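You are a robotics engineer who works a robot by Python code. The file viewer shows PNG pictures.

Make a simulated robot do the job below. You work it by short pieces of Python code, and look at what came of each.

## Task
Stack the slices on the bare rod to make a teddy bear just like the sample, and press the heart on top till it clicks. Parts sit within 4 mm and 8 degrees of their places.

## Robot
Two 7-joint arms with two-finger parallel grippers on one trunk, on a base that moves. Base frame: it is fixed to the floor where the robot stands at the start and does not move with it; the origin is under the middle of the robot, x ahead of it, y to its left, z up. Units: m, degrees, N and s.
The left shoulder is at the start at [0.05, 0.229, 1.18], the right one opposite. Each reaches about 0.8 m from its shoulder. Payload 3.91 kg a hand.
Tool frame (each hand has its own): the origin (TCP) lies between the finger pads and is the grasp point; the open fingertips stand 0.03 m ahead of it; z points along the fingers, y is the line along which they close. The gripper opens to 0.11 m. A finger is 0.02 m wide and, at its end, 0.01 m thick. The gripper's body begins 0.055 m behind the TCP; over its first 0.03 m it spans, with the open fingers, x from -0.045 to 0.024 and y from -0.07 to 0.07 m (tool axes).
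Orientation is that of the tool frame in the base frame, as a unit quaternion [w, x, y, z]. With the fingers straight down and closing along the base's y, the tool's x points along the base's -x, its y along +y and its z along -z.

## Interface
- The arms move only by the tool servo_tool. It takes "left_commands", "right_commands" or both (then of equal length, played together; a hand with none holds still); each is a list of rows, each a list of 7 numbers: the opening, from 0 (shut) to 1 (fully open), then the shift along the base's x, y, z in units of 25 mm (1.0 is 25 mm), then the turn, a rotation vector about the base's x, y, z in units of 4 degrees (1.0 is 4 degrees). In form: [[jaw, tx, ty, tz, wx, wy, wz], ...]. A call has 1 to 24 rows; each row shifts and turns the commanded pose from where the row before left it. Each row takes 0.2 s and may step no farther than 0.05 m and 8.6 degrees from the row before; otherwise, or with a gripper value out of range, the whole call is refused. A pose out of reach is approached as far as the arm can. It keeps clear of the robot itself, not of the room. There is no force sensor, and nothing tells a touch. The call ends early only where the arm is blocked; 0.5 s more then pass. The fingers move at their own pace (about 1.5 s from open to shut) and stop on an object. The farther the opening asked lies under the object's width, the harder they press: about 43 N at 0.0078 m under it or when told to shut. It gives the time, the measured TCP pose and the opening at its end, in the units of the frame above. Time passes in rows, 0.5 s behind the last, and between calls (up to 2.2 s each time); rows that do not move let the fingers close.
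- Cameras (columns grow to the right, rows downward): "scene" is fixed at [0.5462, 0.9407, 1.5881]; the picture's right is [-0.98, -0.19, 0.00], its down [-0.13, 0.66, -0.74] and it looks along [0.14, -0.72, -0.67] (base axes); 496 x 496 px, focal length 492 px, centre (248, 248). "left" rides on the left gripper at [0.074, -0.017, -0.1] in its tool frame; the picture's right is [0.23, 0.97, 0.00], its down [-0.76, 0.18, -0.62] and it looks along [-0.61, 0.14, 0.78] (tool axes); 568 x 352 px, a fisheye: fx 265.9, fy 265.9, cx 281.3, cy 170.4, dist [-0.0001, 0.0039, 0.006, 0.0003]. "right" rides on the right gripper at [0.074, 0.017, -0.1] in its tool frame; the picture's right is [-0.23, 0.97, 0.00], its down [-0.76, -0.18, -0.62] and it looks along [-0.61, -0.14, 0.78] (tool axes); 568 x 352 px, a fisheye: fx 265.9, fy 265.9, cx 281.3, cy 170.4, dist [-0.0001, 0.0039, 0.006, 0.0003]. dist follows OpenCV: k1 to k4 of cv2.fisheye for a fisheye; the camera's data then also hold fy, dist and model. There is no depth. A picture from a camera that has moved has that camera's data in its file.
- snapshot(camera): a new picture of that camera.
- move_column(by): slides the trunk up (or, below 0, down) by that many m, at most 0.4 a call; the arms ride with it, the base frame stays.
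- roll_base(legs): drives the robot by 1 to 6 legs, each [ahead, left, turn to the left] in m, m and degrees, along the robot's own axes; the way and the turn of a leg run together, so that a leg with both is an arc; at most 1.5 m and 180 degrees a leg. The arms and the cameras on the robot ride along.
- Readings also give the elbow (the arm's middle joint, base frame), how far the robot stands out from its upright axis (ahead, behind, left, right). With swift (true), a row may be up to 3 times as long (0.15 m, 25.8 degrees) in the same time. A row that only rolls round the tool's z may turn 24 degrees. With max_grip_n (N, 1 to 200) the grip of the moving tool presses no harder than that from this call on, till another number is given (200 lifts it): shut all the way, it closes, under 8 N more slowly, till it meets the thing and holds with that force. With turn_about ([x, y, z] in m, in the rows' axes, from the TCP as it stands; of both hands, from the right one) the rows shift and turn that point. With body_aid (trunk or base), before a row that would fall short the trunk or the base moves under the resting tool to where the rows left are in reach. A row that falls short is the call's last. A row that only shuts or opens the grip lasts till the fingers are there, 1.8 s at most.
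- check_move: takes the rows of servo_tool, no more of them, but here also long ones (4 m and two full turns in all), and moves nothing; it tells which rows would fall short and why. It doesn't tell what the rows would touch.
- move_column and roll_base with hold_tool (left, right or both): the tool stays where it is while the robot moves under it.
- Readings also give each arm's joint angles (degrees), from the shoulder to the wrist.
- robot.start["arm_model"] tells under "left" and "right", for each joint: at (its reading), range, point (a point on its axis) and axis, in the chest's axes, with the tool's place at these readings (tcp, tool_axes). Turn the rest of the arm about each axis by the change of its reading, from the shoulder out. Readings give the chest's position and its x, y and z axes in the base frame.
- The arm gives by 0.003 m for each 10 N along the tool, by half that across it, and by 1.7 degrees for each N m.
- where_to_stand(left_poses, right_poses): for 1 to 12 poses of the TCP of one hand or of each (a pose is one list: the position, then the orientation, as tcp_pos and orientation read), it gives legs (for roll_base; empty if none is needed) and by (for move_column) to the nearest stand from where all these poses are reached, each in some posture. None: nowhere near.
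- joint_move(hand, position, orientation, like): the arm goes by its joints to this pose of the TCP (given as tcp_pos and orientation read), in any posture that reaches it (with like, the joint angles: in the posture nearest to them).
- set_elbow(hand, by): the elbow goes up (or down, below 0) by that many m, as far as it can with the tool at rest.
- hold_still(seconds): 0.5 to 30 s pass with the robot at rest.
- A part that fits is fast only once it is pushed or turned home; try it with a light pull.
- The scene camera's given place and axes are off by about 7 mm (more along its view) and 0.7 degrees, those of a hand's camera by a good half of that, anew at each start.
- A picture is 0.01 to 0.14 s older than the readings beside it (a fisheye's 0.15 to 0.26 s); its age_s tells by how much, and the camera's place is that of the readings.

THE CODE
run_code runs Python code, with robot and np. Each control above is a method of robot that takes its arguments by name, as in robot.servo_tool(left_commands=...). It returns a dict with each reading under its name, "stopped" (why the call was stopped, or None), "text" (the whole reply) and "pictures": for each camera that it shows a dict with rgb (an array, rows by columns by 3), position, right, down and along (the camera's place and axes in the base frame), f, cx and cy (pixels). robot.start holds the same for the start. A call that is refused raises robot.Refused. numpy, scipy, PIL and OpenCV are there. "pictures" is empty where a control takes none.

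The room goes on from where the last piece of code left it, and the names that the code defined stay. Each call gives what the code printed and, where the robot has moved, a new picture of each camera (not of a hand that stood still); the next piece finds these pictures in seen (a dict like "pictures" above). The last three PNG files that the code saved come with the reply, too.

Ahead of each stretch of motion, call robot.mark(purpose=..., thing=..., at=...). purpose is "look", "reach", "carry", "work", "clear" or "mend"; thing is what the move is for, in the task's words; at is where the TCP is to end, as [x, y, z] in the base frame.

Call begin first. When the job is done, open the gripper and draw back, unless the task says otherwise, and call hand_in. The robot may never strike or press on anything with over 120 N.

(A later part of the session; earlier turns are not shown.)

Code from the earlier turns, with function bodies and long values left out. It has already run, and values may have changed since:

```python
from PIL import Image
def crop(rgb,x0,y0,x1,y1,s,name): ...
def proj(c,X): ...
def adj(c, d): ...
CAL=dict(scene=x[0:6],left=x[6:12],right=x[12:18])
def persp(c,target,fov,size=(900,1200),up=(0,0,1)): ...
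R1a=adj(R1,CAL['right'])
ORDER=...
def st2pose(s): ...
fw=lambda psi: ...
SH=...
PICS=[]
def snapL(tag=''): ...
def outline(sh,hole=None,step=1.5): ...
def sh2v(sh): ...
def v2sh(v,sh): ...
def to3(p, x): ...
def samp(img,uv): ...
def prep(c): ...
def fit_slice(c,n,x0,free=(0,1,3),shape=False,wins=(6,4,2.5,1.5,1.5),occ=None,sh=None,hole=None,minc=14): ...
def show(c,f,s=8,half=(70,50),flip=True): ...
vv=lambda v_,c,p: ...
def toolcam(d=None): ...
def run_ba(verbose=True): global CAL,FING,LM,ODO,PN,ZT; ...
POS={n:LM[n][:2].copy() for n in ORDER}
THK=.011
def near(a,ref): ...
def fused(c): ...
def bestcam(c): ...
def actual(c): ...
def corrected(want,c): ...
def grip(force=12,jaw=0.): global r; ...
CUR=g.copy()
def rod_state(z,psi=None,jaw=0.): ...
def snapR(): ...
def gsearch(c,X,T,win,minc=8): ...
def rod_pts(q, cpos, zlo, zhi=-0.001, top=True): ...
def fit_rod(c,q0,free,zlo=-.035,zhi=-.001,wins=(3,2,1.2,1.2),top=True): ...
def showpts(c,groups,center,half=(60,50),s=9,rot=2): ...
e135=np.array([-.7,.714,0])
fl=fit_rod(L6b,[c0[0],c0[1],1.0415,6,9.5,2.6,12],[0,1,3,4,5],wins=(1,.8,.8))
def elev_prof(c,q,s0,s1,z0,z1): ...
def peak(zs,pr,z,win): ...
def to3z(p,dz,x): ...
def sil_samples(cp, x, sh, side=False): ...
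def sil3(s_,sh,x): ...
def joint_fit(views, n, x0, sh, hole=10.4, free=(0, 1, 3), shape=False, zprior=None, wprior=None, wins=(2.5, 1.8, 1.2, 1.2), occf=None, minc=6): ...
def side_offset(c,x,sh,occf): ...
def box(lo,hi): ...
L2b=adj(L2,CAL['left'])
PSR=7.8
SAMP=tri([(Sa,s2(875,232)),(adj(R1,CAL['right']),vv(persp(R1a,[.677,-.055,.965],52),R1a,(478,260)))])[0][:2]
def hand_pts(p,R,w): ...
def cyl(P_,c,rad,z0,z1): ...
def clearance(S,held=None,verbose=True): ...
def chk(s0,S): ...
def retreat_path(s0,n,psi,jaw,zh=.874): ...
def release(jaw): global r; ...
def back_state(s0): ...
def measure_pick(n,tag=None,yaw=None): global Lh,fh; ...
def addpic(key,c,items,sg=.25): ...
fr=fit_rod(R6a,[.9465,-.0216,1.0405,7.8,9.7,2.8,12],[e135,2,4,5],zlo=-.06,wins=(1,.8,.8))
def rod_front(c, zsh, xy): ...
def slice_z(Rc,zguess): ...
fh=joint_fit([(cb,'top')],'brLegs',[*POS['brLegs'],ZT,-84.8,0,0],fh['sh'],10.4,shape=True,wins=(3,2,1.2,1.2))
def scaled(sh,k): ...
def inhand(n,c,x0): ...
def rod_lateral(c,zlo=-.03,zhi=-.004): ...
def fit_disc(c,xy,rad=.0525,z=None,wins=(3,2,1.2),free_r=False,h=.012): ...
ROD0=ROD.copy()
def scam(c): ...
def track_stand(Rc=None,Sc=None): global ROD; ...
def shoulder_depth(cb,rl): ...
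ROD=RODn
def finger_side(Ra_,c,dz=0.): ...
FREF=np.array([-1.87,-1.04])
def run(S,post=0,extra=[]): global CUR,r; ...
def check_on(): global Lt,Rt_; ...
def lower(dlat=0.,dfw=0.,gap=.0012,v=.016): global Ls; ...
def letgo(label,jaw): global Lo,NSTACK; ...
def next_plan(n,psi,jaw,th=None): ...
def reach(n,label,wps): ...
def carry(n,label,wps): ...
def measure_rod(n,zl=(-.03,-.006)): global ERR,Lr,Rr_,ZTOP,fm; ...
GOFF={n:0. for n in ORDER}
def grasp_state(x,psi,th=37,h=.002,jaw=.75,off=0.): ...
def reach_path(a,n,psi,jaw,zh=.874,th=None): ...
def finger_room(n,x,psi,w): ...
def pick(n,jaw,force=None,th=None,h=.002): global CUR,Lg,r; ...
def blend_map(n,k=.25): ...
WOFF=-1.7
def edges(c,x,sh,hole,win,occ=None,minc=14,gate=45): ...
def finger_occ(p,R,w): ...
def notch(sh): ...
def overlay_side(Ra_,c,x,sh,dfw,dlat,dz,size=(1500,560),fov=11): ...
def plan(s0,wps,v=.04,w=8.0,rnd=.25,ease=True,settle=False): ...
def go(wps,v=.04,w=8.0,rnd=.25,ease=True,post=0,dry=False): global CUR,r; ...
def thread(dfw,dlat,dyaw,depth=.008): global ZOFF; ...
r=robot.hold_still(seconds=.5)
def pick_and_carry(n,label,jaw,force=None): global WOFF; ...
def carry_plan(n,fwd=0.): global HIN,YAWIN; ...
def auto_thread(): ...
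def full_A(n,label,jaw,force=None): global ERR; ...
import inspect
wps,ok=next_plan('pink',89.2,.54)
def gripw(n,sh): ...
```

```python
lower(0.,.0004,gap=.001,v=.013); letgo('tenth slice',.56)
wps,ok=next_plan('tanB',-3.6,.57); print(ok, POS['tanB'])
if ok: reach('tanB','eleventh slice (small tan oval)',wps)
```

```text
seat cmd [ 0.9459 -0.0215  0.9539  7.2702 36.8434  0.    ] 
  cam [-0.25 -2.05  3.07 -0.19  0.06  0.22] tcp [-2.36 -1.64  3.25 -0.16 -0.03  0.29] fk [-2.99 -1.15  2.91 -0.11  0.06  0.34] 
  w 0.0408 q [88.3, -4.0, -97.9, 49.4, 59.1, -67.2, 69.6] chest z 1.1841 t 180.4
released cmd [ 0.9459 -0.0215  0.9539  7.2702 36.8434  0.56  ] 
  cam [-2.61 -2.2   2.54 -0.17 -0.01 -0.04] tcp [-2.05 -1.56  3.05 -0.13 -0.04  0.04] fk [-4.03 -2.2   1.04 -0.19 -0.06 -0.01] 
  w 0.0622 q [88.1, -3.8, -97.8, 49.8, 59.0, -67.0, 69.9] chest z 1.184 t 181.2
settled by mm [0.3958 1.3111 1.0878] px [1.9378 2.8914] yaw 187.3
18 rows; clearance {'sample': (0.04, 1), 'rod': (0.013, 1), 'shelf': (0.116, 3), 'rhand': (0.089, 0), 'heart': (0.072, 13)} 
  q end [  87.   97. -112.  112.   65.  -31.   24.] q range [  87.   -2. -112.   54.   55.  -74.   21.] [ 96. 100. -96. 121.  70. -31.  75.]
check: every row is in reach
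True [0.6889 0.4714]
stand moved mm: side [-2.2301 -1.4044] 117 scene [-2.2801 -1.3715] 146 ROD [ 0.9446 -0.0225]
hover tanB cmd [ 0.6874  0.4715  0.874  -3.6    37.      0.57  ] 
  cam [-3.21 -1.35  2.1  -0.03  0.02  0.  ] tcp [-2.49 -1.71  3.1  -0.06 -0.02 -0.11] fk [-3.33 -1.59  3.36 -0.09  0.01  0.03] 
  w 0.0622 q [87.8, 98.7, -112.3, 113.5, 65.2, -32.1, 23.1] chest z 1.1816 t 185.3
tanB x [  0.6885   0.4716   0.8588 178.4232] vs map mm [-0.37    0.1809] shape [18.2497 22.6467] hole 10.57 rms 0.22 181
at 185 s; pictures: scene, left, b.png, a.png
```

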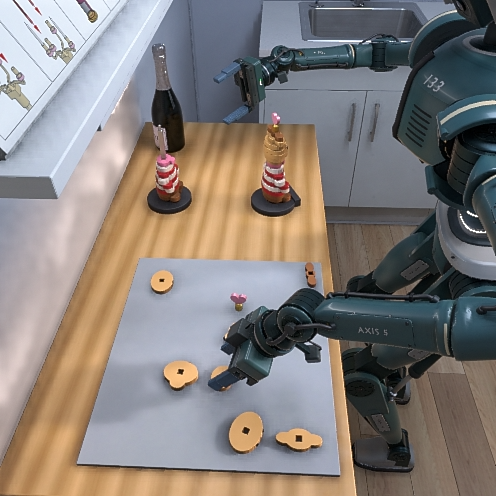

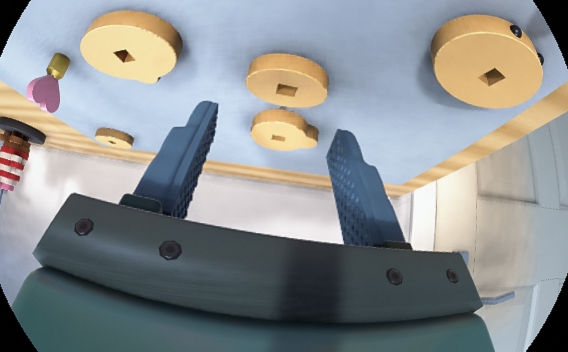

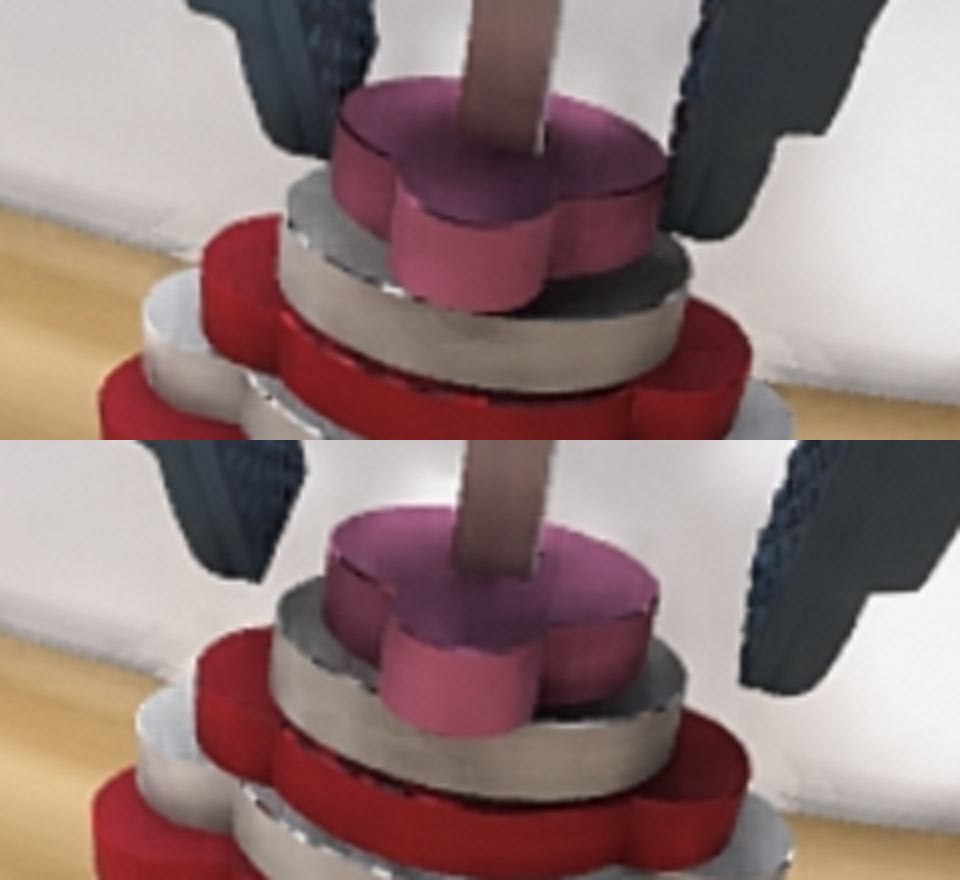

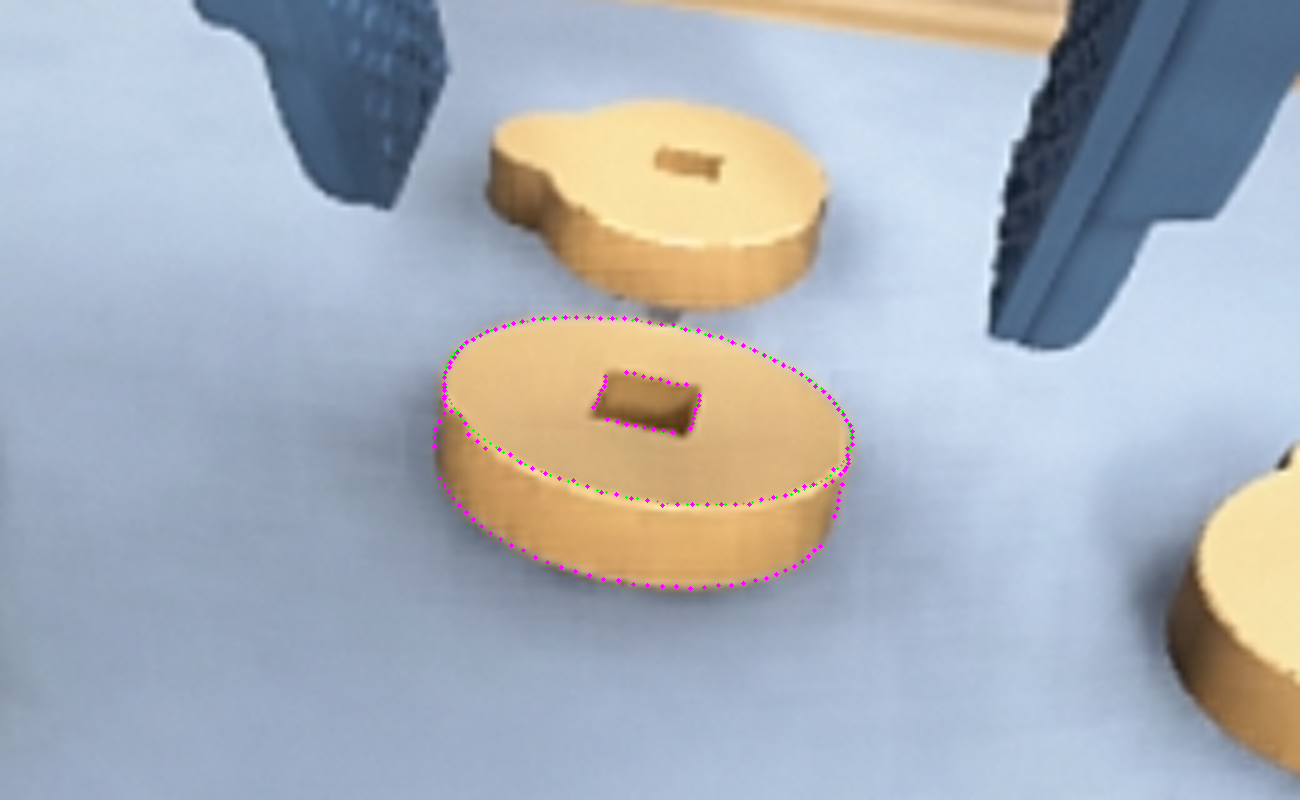

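```python
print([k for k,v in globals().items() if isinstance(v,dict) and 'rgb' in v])
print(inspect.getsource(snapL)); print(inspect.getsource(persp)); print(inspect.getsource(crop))
Sc=robot.snapshot(camera='scene')['pictures']['scene']
im=Image.fromarray(Sc['rgb'][105:220,245:310]).resize((65*8,115*8),Image.LANCZOS); im.save('a.png')
```

```text
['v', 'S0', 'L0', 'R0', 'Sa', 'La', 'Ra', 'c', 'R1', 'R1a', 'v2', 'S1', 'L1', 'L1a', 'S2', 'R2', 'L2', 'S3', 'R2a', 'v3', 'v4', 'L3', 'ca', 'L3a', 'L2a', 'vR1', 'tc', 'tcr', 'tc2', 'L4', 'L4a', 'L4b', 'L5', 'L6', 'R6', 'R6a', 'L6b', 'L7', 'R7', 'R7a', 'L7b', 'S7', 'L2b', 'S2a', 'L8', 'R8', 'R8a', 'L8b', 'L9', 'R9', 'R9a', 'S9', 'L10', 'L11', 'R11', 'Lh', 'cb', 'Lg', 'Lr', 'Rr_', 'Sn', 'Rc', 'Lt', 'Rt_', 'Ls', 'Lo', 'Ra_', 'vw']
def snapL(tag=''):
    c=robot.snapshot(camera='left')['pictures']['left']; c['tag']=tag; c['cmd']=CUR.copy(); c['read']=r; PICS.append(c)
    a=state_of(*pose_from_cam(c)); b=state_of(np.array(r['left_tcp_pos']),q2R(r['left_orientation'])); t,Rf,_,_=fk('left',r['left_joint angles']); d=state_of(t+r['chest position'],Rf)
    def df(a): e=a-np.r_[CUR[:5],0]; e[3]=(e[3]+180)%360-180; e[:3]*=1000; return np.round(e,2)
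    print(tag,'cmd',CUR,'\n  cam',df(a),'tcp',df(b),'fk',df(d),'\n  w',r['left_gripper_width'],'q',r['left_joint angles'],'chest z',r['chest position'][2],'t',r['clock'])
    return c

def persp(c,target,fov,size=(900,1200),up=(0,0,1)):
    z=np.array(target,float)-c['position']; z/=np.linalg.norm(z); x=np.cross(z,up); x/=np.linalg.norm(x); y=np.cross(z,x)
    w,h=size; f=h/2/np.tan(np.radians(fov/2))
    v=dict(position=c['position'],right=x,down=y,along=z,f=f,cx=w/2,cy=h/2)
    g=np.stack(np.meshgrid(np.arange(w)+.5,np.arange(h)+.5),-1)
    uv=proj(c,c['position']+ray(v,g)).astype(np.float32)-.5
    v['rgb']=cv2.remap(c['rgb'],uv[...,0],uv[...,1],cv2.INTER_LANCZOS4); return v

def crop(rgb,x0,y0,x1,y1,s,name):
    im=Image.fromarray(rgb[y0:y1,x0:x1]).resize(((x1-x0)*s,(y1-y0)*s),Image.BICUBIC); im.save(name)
at 185 s; pictures: a.png
```

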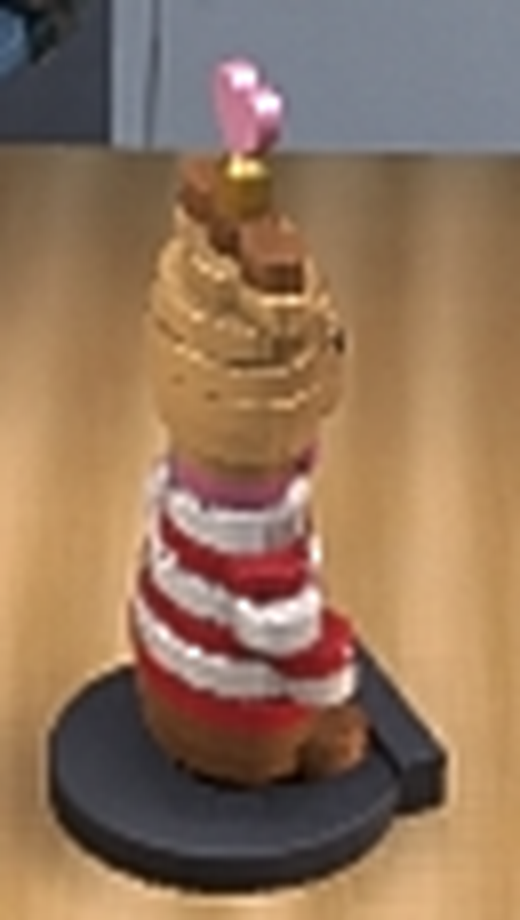

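```python
cands=[(k,v_) for k,v_ in list(globals().items()) if isinstance(v_,dict) and 'rgb' in v_ and v_['rgb'].shape[:2]==(352,568) and 'position' in v_]+[(p_['tag'],p_) for p_ in PICS]
H=np.r_[SAMP[:2],1.0]; out=[]
for k,c_ in cands:
    d=H-np.array(c_['position']); 
    if d@np.array(c_['along'])/np.linalg.norm(d)<.4: continue
    uv=proj(c_,H)
    if 10<uv[0]<558 and 10<uv[1]<342: out.append((np.linalg.norm(d),k,uv,c_))
out.sort(key=lambda t:t[0])
for o in out[:14]: print(round(o[0],3),o[1],o[2],o[3]['position'])
```

```text
0.32 R1 [284.2434  69.8327] [ 0.4393 -0.2511  1.0819]
0.322 R1a [284.3524  71.5592] [ 0.4367 -0.2507  1.0814]
0.389 L2b [477.0582 258.0612] [0.7264 0.3262 1.0054]
0.391 hover brEll [ 30.4629 234.1532] [0.6796 0.3254 0.9394]
0.393 L2a [475.4879 256.1732] [0.7295 0.3293 1.0079]
0.394 grip brEll [ 22.7175 252.978 ] [0.6783 0.3241 0.9137]
0.396 L2 [476.1309 255.1984] [0.7304 0.3326 1.0085]
0.416 L3a [348.4589 281.8625] [0.6678 0.3537 0.9617]
0.424 L3 [350.1785 279.649 ] [0.6674 0.3613 0.9648]
0.424 hover brFeet [350.1785 279.649 ] [0.6674 0.3613 0.9648]
0.428 L4a [302.6072 290.3867] [0.7259 0.3605 0.9387]
0.428 L4b [302.6288 290.4893] [0.7262 0.3608 0.9383]
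0.435 L4 [305.1757 288.4306] [0.7253 0.3681 0.9417]
0.435 hover2 brFeet [305.1757 288.4306] [0.7253 0.3681 0.9417]
at 185 s; pictures: none, as the robot has not moved
```

```python
A_=persp(R1a,[*SAMP[:2],.98],42,(600,1100))['rgb']; B_=persp(L2b,[*SAMP[:2],.98],36,(600,1100))['rgb']
Image.fromarray(np.hstack([A_,B_])).save('a.png')
```

```text
at 185 s; pictures: a.png
```

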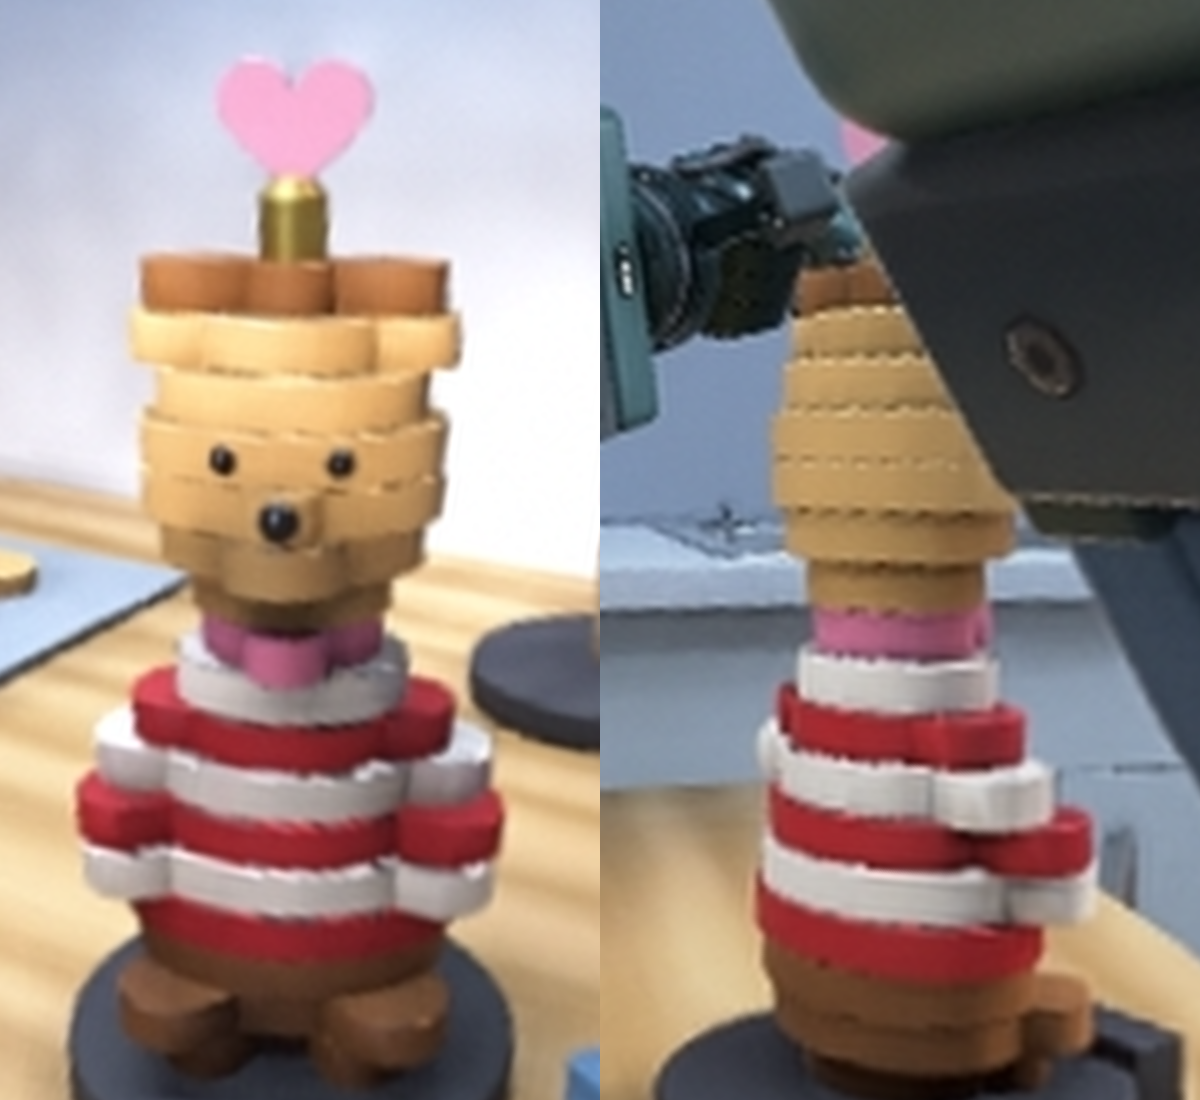

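```python
full_A('tanB','eleventh slice (small tan oval)',.57)
```

```text
room {'tanB': 8.7}
grip tanB cmd [ 0.6902  0.4731  0.8476 -1.521  36.9927  0.    ] 
  cam [-1.27 -1.7   1.95 -0.17  0.14 -0.07] tcp [-2.43 -1.36  1.74 -0.22  0.1  -0.14] fk [-2.75 -1.97  3.08 -0.19  0.14 -0.12] 
  w 0.0447 q [85.5, 95.5, -115.4, 111.1, 57.3, -27.8, 32.6] chest z 1.1816 t 188.2
grip width 0.0447 fitted 45.29339010285568
in hand: scale 0.983 hole from apex fwd,left,up mm [1.7588 0.2853 9.7394] yaw -0.16 rms 0.27
18 rows; clearance {'sample': (0.086, 15), 'rod': (0.019, 16), 'shelf': (0.051, 15), 'rhand': (0.099, 17), 'heart': (0.076, 4), 'held-rod': (0.013, 16), 'held-heart': (0.071, 4)} 
  q end [ 99.  -4. -94.  49.  67. -75.  65.] q range [  87.   -4. -113.   49.   56.  -78.   26.] [101.  99. -94. 121.  67. -31.  73.]
check: every row is in reach
over rod tanB cmd [ 0.9429 -0.0226  1.0638  7.7633 37.1216  0.    ] 
  cam [-0.86 -0.5   2.62 -0.41 -0.25  0.  ] tcp [-1.96 -2.2   3.23 -0.37 -0.21  0.07] fk [-1.19 -1.01  1.64 -0.37 -0.27  0.14] 
  w 0.0447 q [100.1, -3.9, -95.5, 49.5, 68.8, -74.5, 64.5] chest z 1.1796 t 192.3
OFFSET mm: depth -3.63 lateral 0.15 yaw -1.96 | t,df,dz [-1.16 -1.29  0.  ] resid [-0.3 -1.4 -0.7  1.2 -1.4  0.  -1.1] size only -1.19 pitch,roll [ 0.1 -0.3]
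top z: side 1.0763 size 1.0758 thk 0.0118 rod off track 0.06 rod seen -0.65 side 9.55 rms 0.3 hole 10.66
NOT THREADED
at 192 s; pictures: scene, left, b.png, a.png
```

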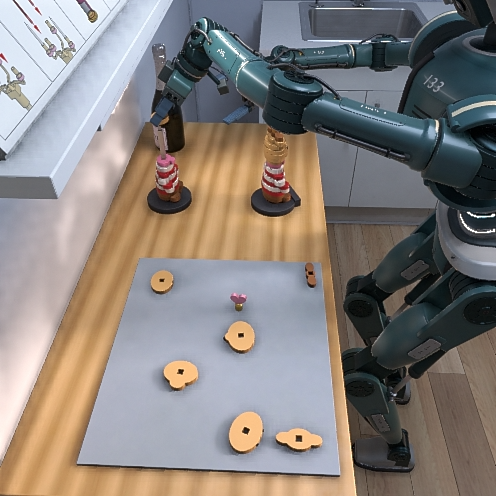

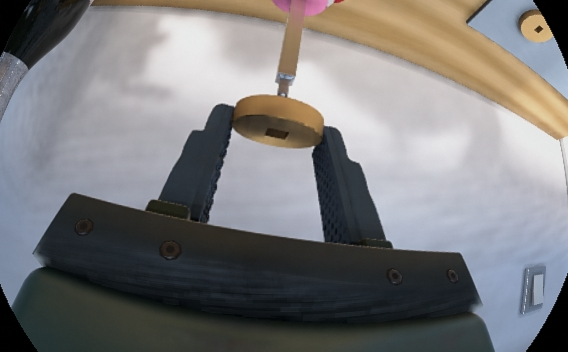

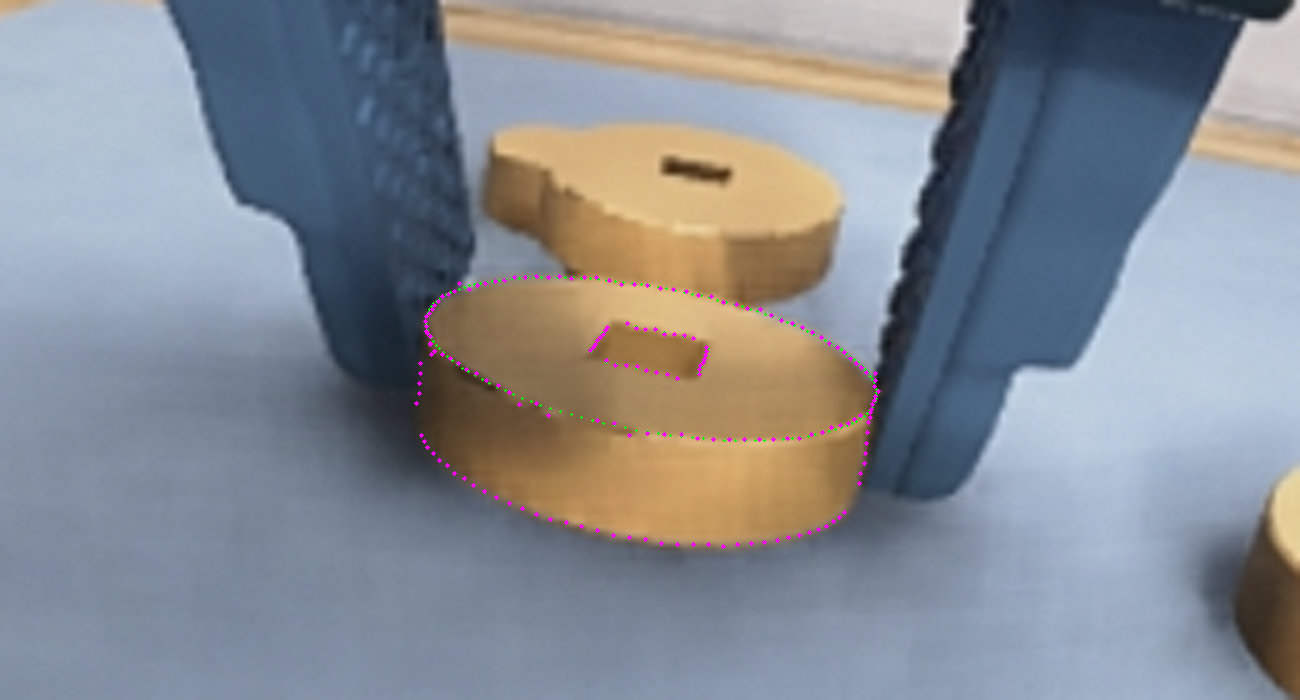

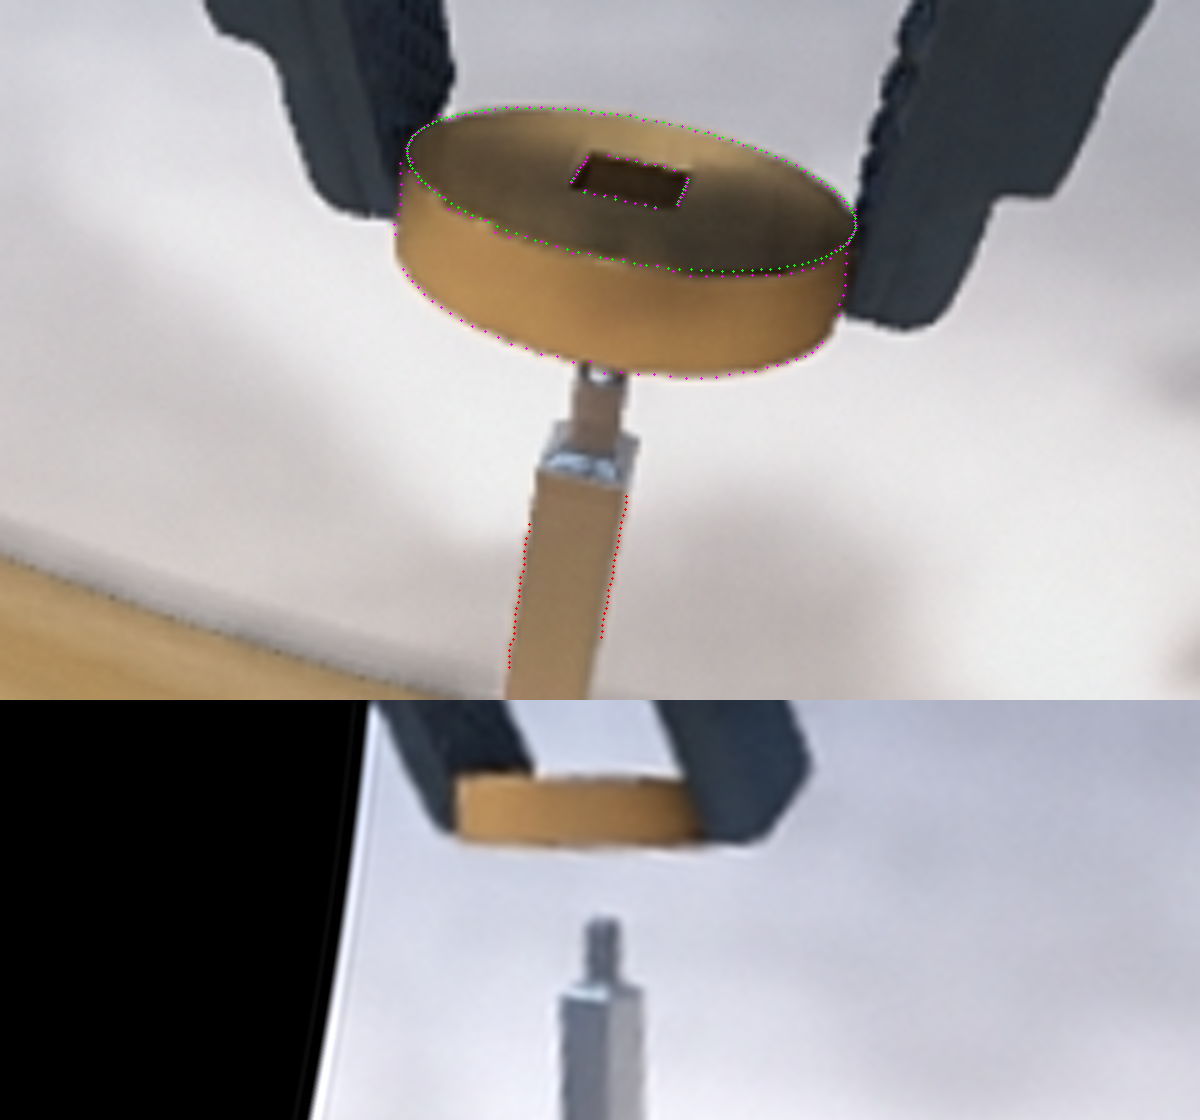

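```python
measure_rod('tanB')
BIAS=np.array([-.0018,-.0008,0.])
thread(-.0033,ERR['lat'],-1.4)
```

```text
over rod tanB cmd [ 0.9429 -0.0226  1.0638  7.7633 37.1216  0.    ] 
  cam [-0.86 -0.5   2.62 -0.41 -0.25  0.  ] tcp [-1.96 -2.2   3.23 -0.37 -0.21  0.07] fk [-1.19 -1.01  1.64 -0.37 -0.27  0.14] 
  w 0.0447 q [100.1, -3.9, -95.5, 49.5, 68.8, -74.5, 64.5] chest z 1.1796 t 192.3
OFFSET mm: depth -3.67 lateral 0.16 yaw -1.95 | t,df,dz [-1.16 -1.29 -0.01] resid [-0.2 -1.4 -0.7  1.2 -1.4 -0.  -1.1] size only -1.22 pitch,roll [ 0.1 -0.2]
top z: side 1.0763 size 1.0758 thk 0.0118 rod off track 0.05 rod seen -0.66 side 9.55 rms 0.3 hole 10.69
on rod cmd [ 0.9462 -0.0223  1.0309  9.1633 37.1216  0.    ] 
  cam [ 0.57 -0.86  9.51  0.    0.41 -0.03] tcp [-0.57 -1.09  9.76 -0.06  0.44  0.05] fk [-2.06 -1.86  7.85 -0.01  0.34  0.03] 
  w 0.045 q [97.3, -4.7, -96.6, 48.7, 66.0, -73.0, 67.5] chest z 1.1803 t 194.8
slip in hand px [ 0.4497 -0.0585] pitch,roll [-5.7  0.6] | hole-rod lateral -0.98 | rod pushed in side view 0.17 rod seen 0.04 finger [0.726  0.6657]
at 195 s; pictures: scene, left, a.png
```

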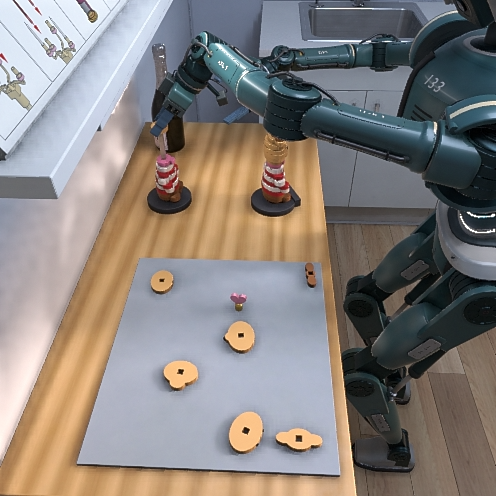

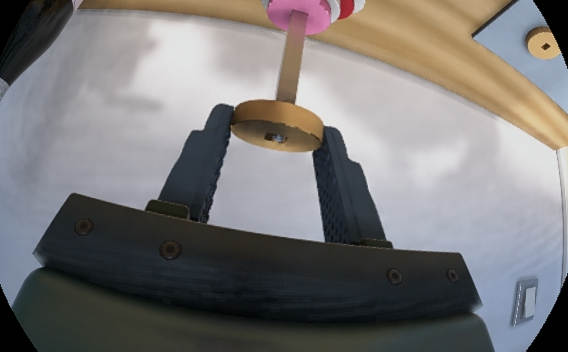

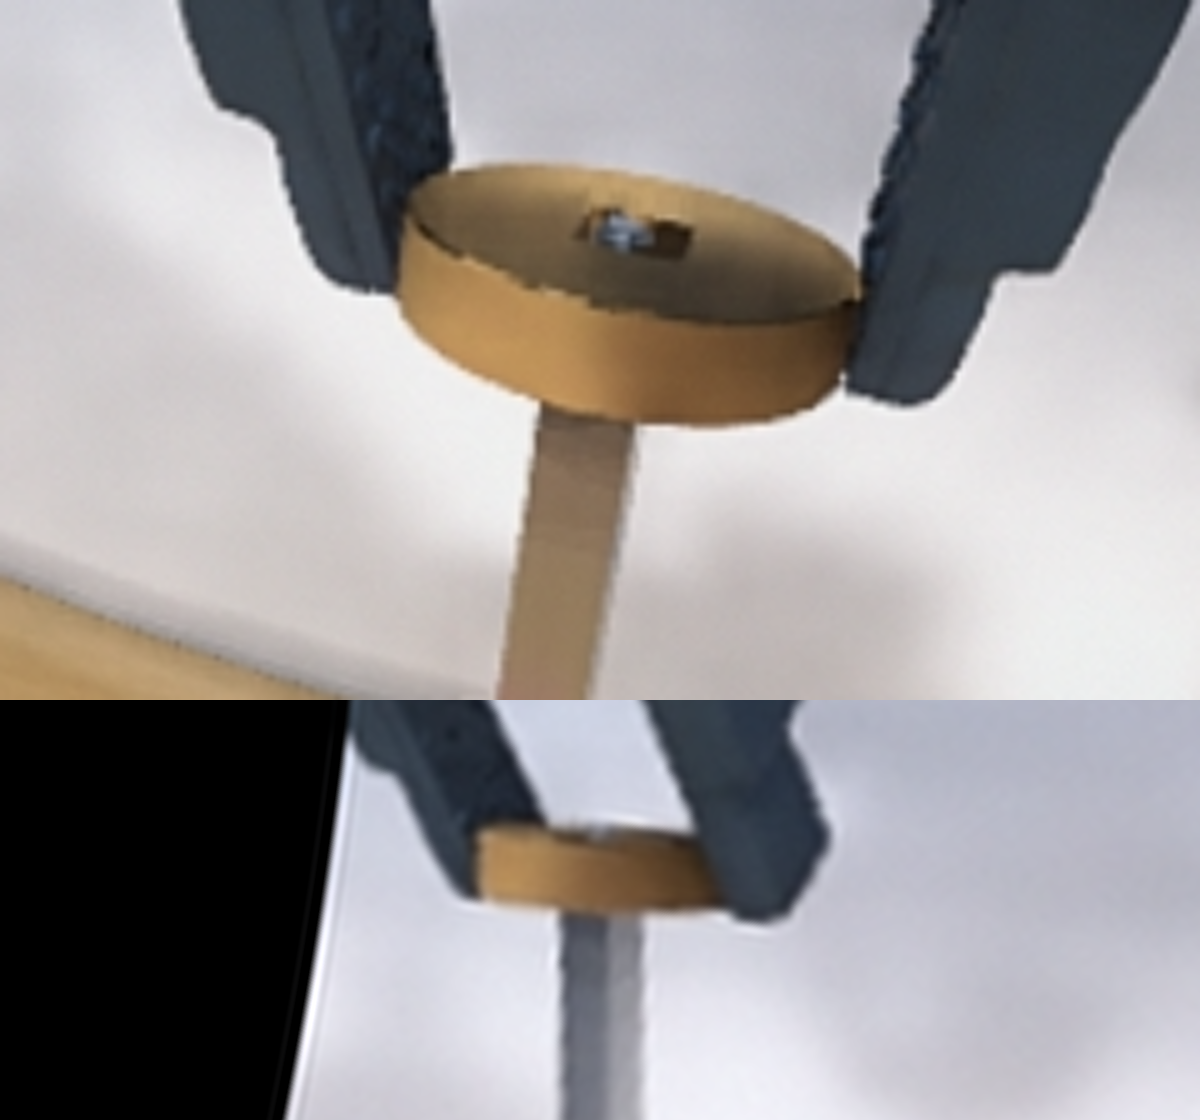

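```python
Lt=snapL('stuck'); Rt_=snapR(); Ra_=adj(Rt_,CAL['right']); cb=bestcam(Lt); p,R=fused(Lt); p0,R0_=fused(Lr)
X=p+R@(R0_.T@(fm['x'][:3]-p0)); occ=finger_occ(p,R,r['left_gripper_width'])
f=joint_fit([(cb,'top')],'',[*X,fm['x'][3]+1.4,-5.7,0],fm['sh'],fm['hole'],occf=occ,free=(0,1,2,3,4,5),wins=(1.5,1.2,1.2))
print(f['x'],(f['x'][:3]-X)*1e3,f['rms'])
track_stand()
po,_,_=outline(fm['sh'],fm['hole'],1.)
A_=showpts(cb,[(proj(cb,to3(po,f['x'])),(0,255,0),1)],(280,122),(60,35),10); B_=persp(Ra_,[*ROD,1.045],8,(1200,500))['rgb']; Image.fromarray(np.vstack([A_,B_])).save('a.png')
```

```text
stuck cmd [ 0.9462 -0.0223  1.0309  9.1633 37.1216  0.    ] 
  cam [ 0.57 -0.86  9.51  0.    0.41 -0.03] tcp [-0.57 -1.09  9.76 -0.06  0.44  0.05] fk [-2.06 -1.86  7.85 -0.01  0.34  0.03] 
  w 0.045 q [97.3, -4.7, -96.6, 48.7, 66.0, -73.0, 67.5] chest z 1.1803 t 194.8
[  0.9509  -0.0216   1.0487 194.1368  -7.0611  -1.2199] [ 3.8235  1.5279 -1.2852] 0.8526964246599062
stand moved mm: side [-2.1597 -0.9734] 116 scene [-2.2637 -1.3495] 142 ROD [ 0.9447 -0.0223]
at 195 s; pictures: a.png
```

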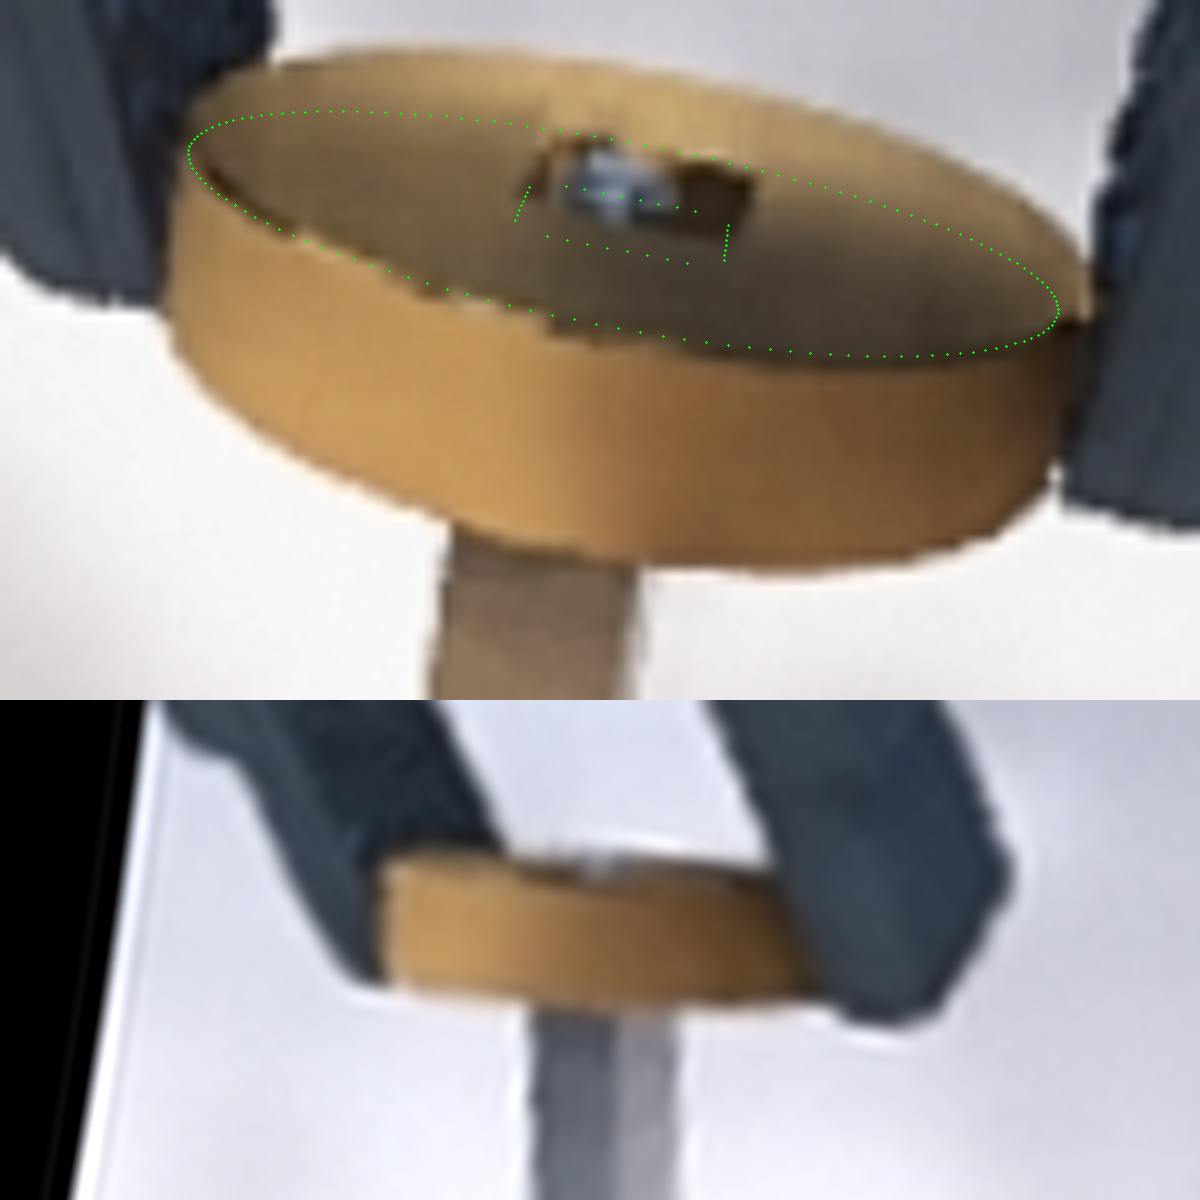

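```python
best=None
for dz in (.0015,.002,.0025,.003):
  for pi in (0,-2,-4):
    f=joint_fit([(cb,'top')],'',[*(X+[0,0,dz]),fm['x'][3]+1.4,pi,0],fm['sh'],fm['hole'],occf=occ,free=(0,1,2,3,4,5),wins=(2.5,1.5,1.2,1.2))
    if best is None or f['rms']<best['rms']: best=f
f=best; print(f['x'],(f['x'][:3]-X)*1e3,f['rms'],f['n'])
k=(r['left_gripper_width']*1000-WOFF)/gripw('tanB',fm['sh']); Xs=cb['position']+(f['x'][:3]-cb['position'])*k; print(k,Xs, (Xs-np.r_[ROD,0])@fw(PSR)*1e3,(Xs-np.r_[ROD,0])@fw(PSR+90)*1e3, 'rod',rod_lateral(cb,-.03,-.018)[:2])
print(slice_z(Ra_,1.052))
A_=showpts(cb,[(proj(cb,to3(po,f['x'])),(0,255,0),1),(f['e'],(255,0,255),1)],(280,122),(60,35),10); B_=persp(Ra_,[*ROD,1.045],8,(1200,500))['rgb']; Image.fromarray(np.vstack([A_,B_])).save('a.png')
```

```text
[  0.9471  -0.0232   1.0524 190.067   -0.4444  -0.651 ] [-0.0151 -0.0884  2.485 ] 0.27546902229954334 178
1.0086108154009663 [ 0.9481 -0.0229  1.052 ] 3.2989003044435594 -1.1028264613232845 rod (np.float64(-0.00030574054218045763), np.float64(9.826887602025522))
(np.float64(1.052003100054481), np.float64(0.013885940060581525))
at 195 s; pictures: a.png
```

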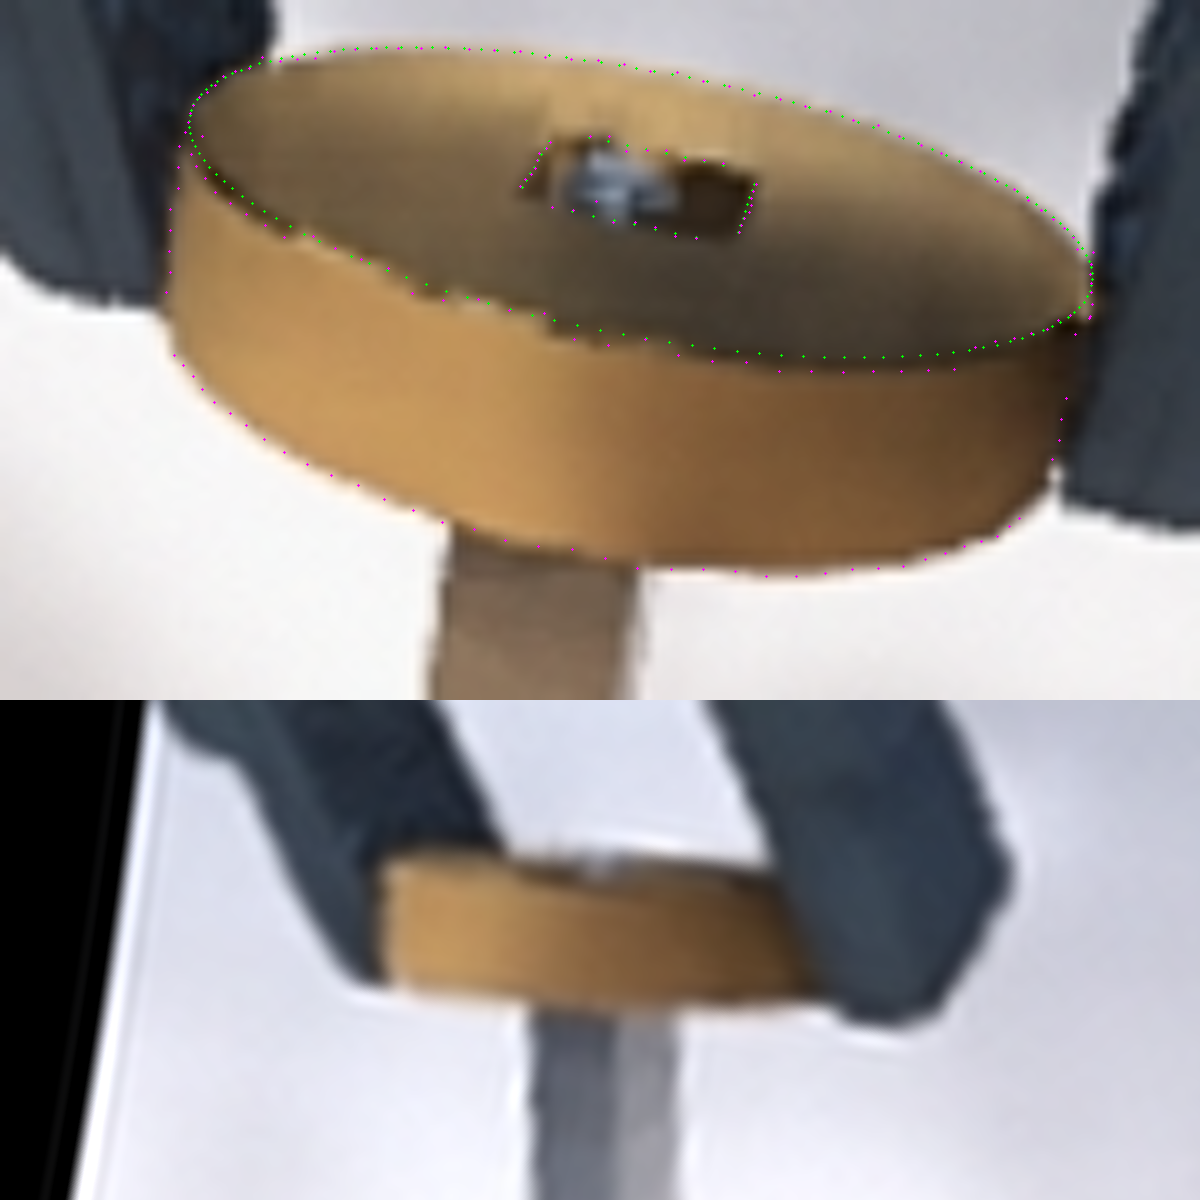

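```python
f_,l_=fw(PSR),fw(PSR+90)
q0=fr['q'].copy(); q0[:2]+=ROD-ROD0; rq=fit_rod(Ra_,q0,[e135],zlo=-.02,zhi=-.005,top=False,wins=(1.5,1))['q']
fs,lv=finger_side(Ra_,Lt); print('af,al',lv@f_,lv@l_,'rod off',(rq-q0)[:3]@lv*1e3,fs-FREF)
for sc in (k,):
    so,_=side_offset(Ra_,np.r_[rq[:2]-.0009*l_[:2],1.052,f['x'][3],0,0],scaled(fm['sh'],sc),lambda cp,X:((X-np.r_[ROD,0])@e135<0)); print(so)
Ra0=adj(Rr_,CAL['right']); print('before',side_offset(Ra0,np.r_[rq[:2]+.00016*l_[:2]-.003*f_[:2],1.0763,fm['x'][3],0,0],scaled(fm['sh'],k),lambda cp,X:((X-np.r_[ROD,0])@e135<0))[0], scaled(fm['sh'],k))
```

```text
af,al -0.5901188517854268 0.8073163820754844 rod off -0.004409546706227121 [0.7327 0.6685]
[(1, 8, -0.57)]
before [(1, 8, 0.43)] [(np.float64(0.0), np.float64(0.0), np.float64(18.502205482677404), np.float64(22.95))]
at 195 s; pictures: none, as the robot has not moved
```

```python
ZOFF-=.0025
t1=CUR.copy(); t1[2]=1.0385; t2=t1.copy(); t2[2]=1.0405; t2[:3]+=.0008*l_-.0007*f_; t2[3]-=1.4
robot.mark(purpose='mend',thing='eleventh slice, caught on the shoulder of the rod',at=[float(v) for v in st2pose(t2)[0]])
go([t1,t2],v=.005,post=1)
FSH=scaled(fm['sh'],k); FH=fm['hole']*k
def measure_low(n,sh,hole,xg,zl=(-.035,-.018)):
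    global Lt,Rt_,fl
    Lt=snapL('low '+n); Rt_=snapR(); Ra_=adj(Rt_,CAL['right']); cb=bestcam(Lt); p,R=fused(Lt); occ=finger_occ(p,R,r['left_gripper_width']); f_,l_=fw(PSR),fw(PSR+90); O=np.r_[ROD,0]
    best=None
    for dz in(-.001,0,.001):
        f=joint_fit([(cb,'top')],'',[*(p+R@xg+[0,0,dz]),CUR[3]+180,0,0],sh,hole,occf=occ,free=(0,1,2,3,4,5),wins=(2.5,1.5,1.2,1.2))
        if best is None or f['rms']<best['rms']: best=f
    fl=f=best; X=f['x'][:3]; rl,side,er=rod_lateral(cb,*zl); lat=((X-O)@l_-rl)
    q0=fr['q'].copy(); q0[:2]+=ROD-ROD0; rq=fit_rod(Ra_,q0,[e135],zlo=-.024,zhi=-.008,top=False,wins=(1.5,1))['q']
    fs,lv=finger_side(Ra_,Lt); zt,thk=slice_z(Ra_,X[2]-.001)
    so,_=side_offset(Ra_,np.r_[rq[:2]+lat*l_[:2],zt,f['x'][3],0,0],sh,lambda cp,X:((X-O)@e135<0))
    dl=(fs-FREF).mean()-(rq-q0)[:3]@lv*1e3-(.15-rl*1e3)*(lv@l_)
    print('lat %.2f yaw %.2f pitch/roll'%(lat*1e3,f['x'][3]-180-PSR),np.round(f['x'][4:],1),'| depth fused %.2f'%((X-O)@f_*1e3),'side',so,'-> %.2f'%((so[0][2]-.15)/(lv@f_)) if so else '','finger df+.75dz %.2f'%(dl/(lv@f_)),'| z %.4f side z %.4f thk %.4f'%(X[2],zt,thk),'rms %.2f'%f['rms'])
    po,_,_=outline(sh,hole,1.)
    A_=showpts(cb,[(proj(cb,to3(po,f['x'])),(0,255,0),1),(er,(255,0,0),1)],(280,115),(75,44),8); B_=persp(Ra_,[*ROD,1.045],9,(1200,500))['rgb']; Image.fromarray(np.vstack([A_,B_])).save('a.png')
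XG=R.T@(Xs-p); measure_low('tanB',FSH,FH,XG)
```

```text
low tanB cmd [ 0.9454 -0.0216  1.0405  7.7633 37.1216  0.    ] 
  cam [-0.17 -1.6   1.75 -0.03  0.13  0.09] tcp [-1.52 -3.19  0.93 -0.26  0.04  0.02] fk [-0.78 -3.06  2.64 -0.15  0.08  0.05] 
  w 0.0452 q [97.6, -3.9, -96.0, 49.8, 66.4, -72.9, 66.1] chest z 1.1807 t 195.8
lat -0.77 yaw -1.19 pitch/roll [-0.4 -0.2] | depth fused 2.56 side [(1, 8, -0.15)] -> 0.50 finger df+.75dz -0.09 | z 1.0545 side z 1.0555 thk 0.0136 rms 0.33
at 196 s; pictures: scene, a.png
```

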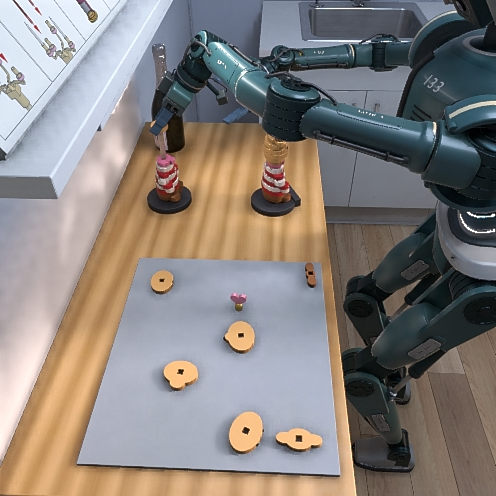

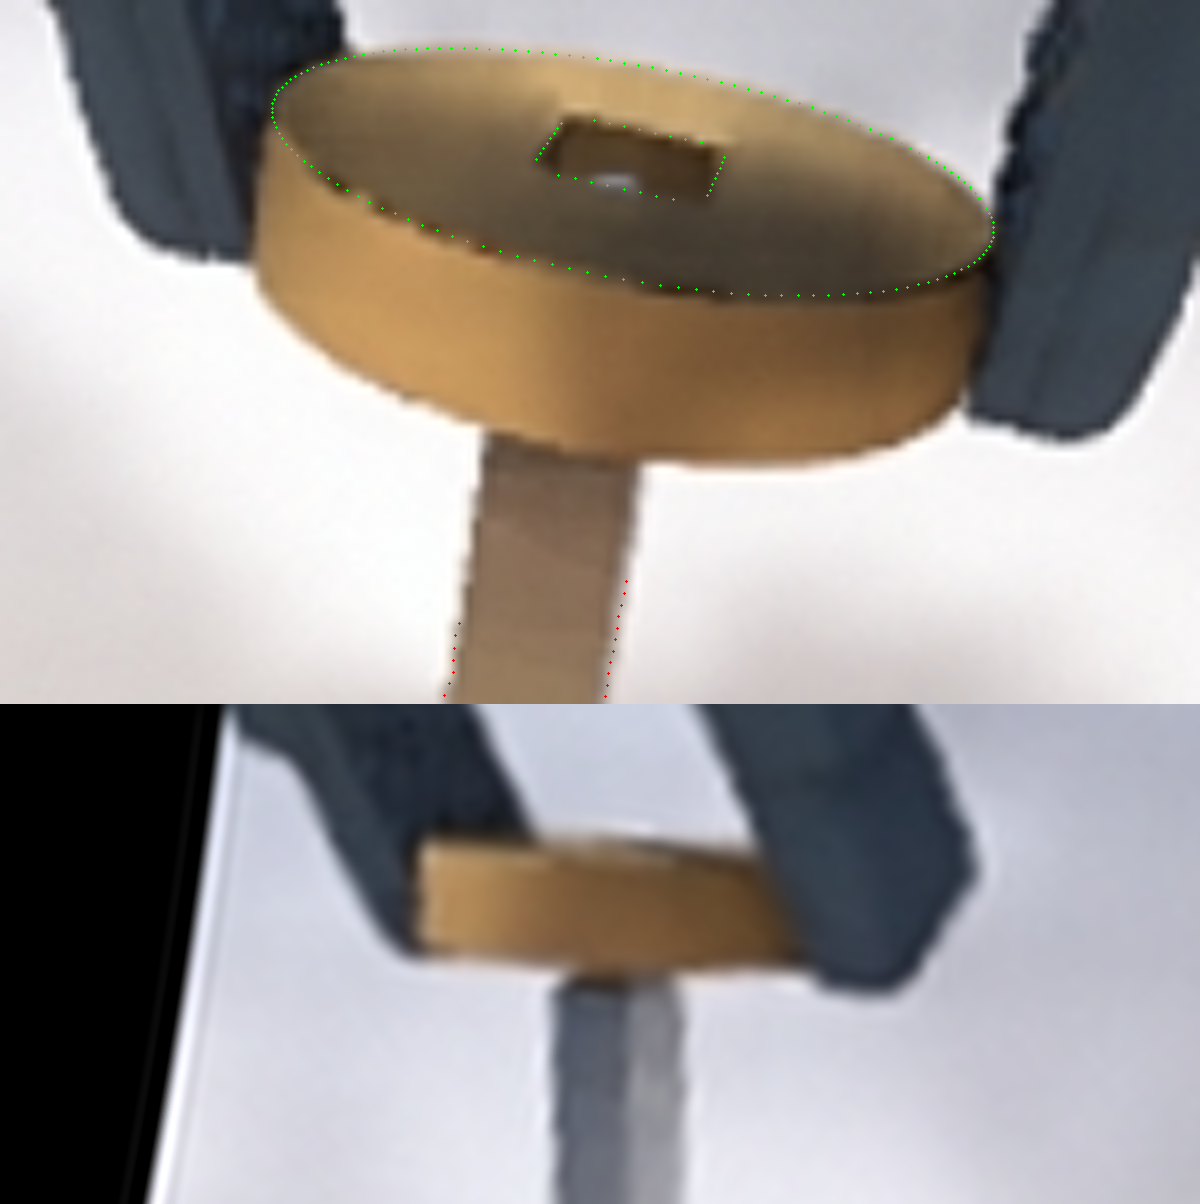

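```python
ZOFF=CUR[2]-(1.0553-THK)
t=CUR.copy(); t[2]-=.002; t[:3]+=.0008*l_-.0003*f_
go([t],v=.005,post=1); measure_low('tanB',FSH,FH,XG)
```

```text
low tanB cmd [ 0.945  -0.0209  1.0385  7.7633 37.1216  0.    ] 
  cam [ 0.02 -1.55  3.67 -0.06  0.1   0.07] tcp [-2.42 -1.44  2.73 -0.26  0.04  0.02] fk [-1.24 -2.03  3.05 -0.05  0.07  0.14] 
  w 0.0452 q [97.5, -3.5, -96.1, 50.5, 66.2, -73.0, 66.5] chest z 1.1808 t 196.5
lat 0.60 yaw -0.95 pitch/roll [-0.7 -0.3] | depth fused 1.97 side [(1, 8, 0.32)] -> -0.29 finger df+.75dz -0.77 | z 1.0540 side z 1.0542 thk 0.0138 rms 0.32
at 197 s; pictures: scene, a.png
```

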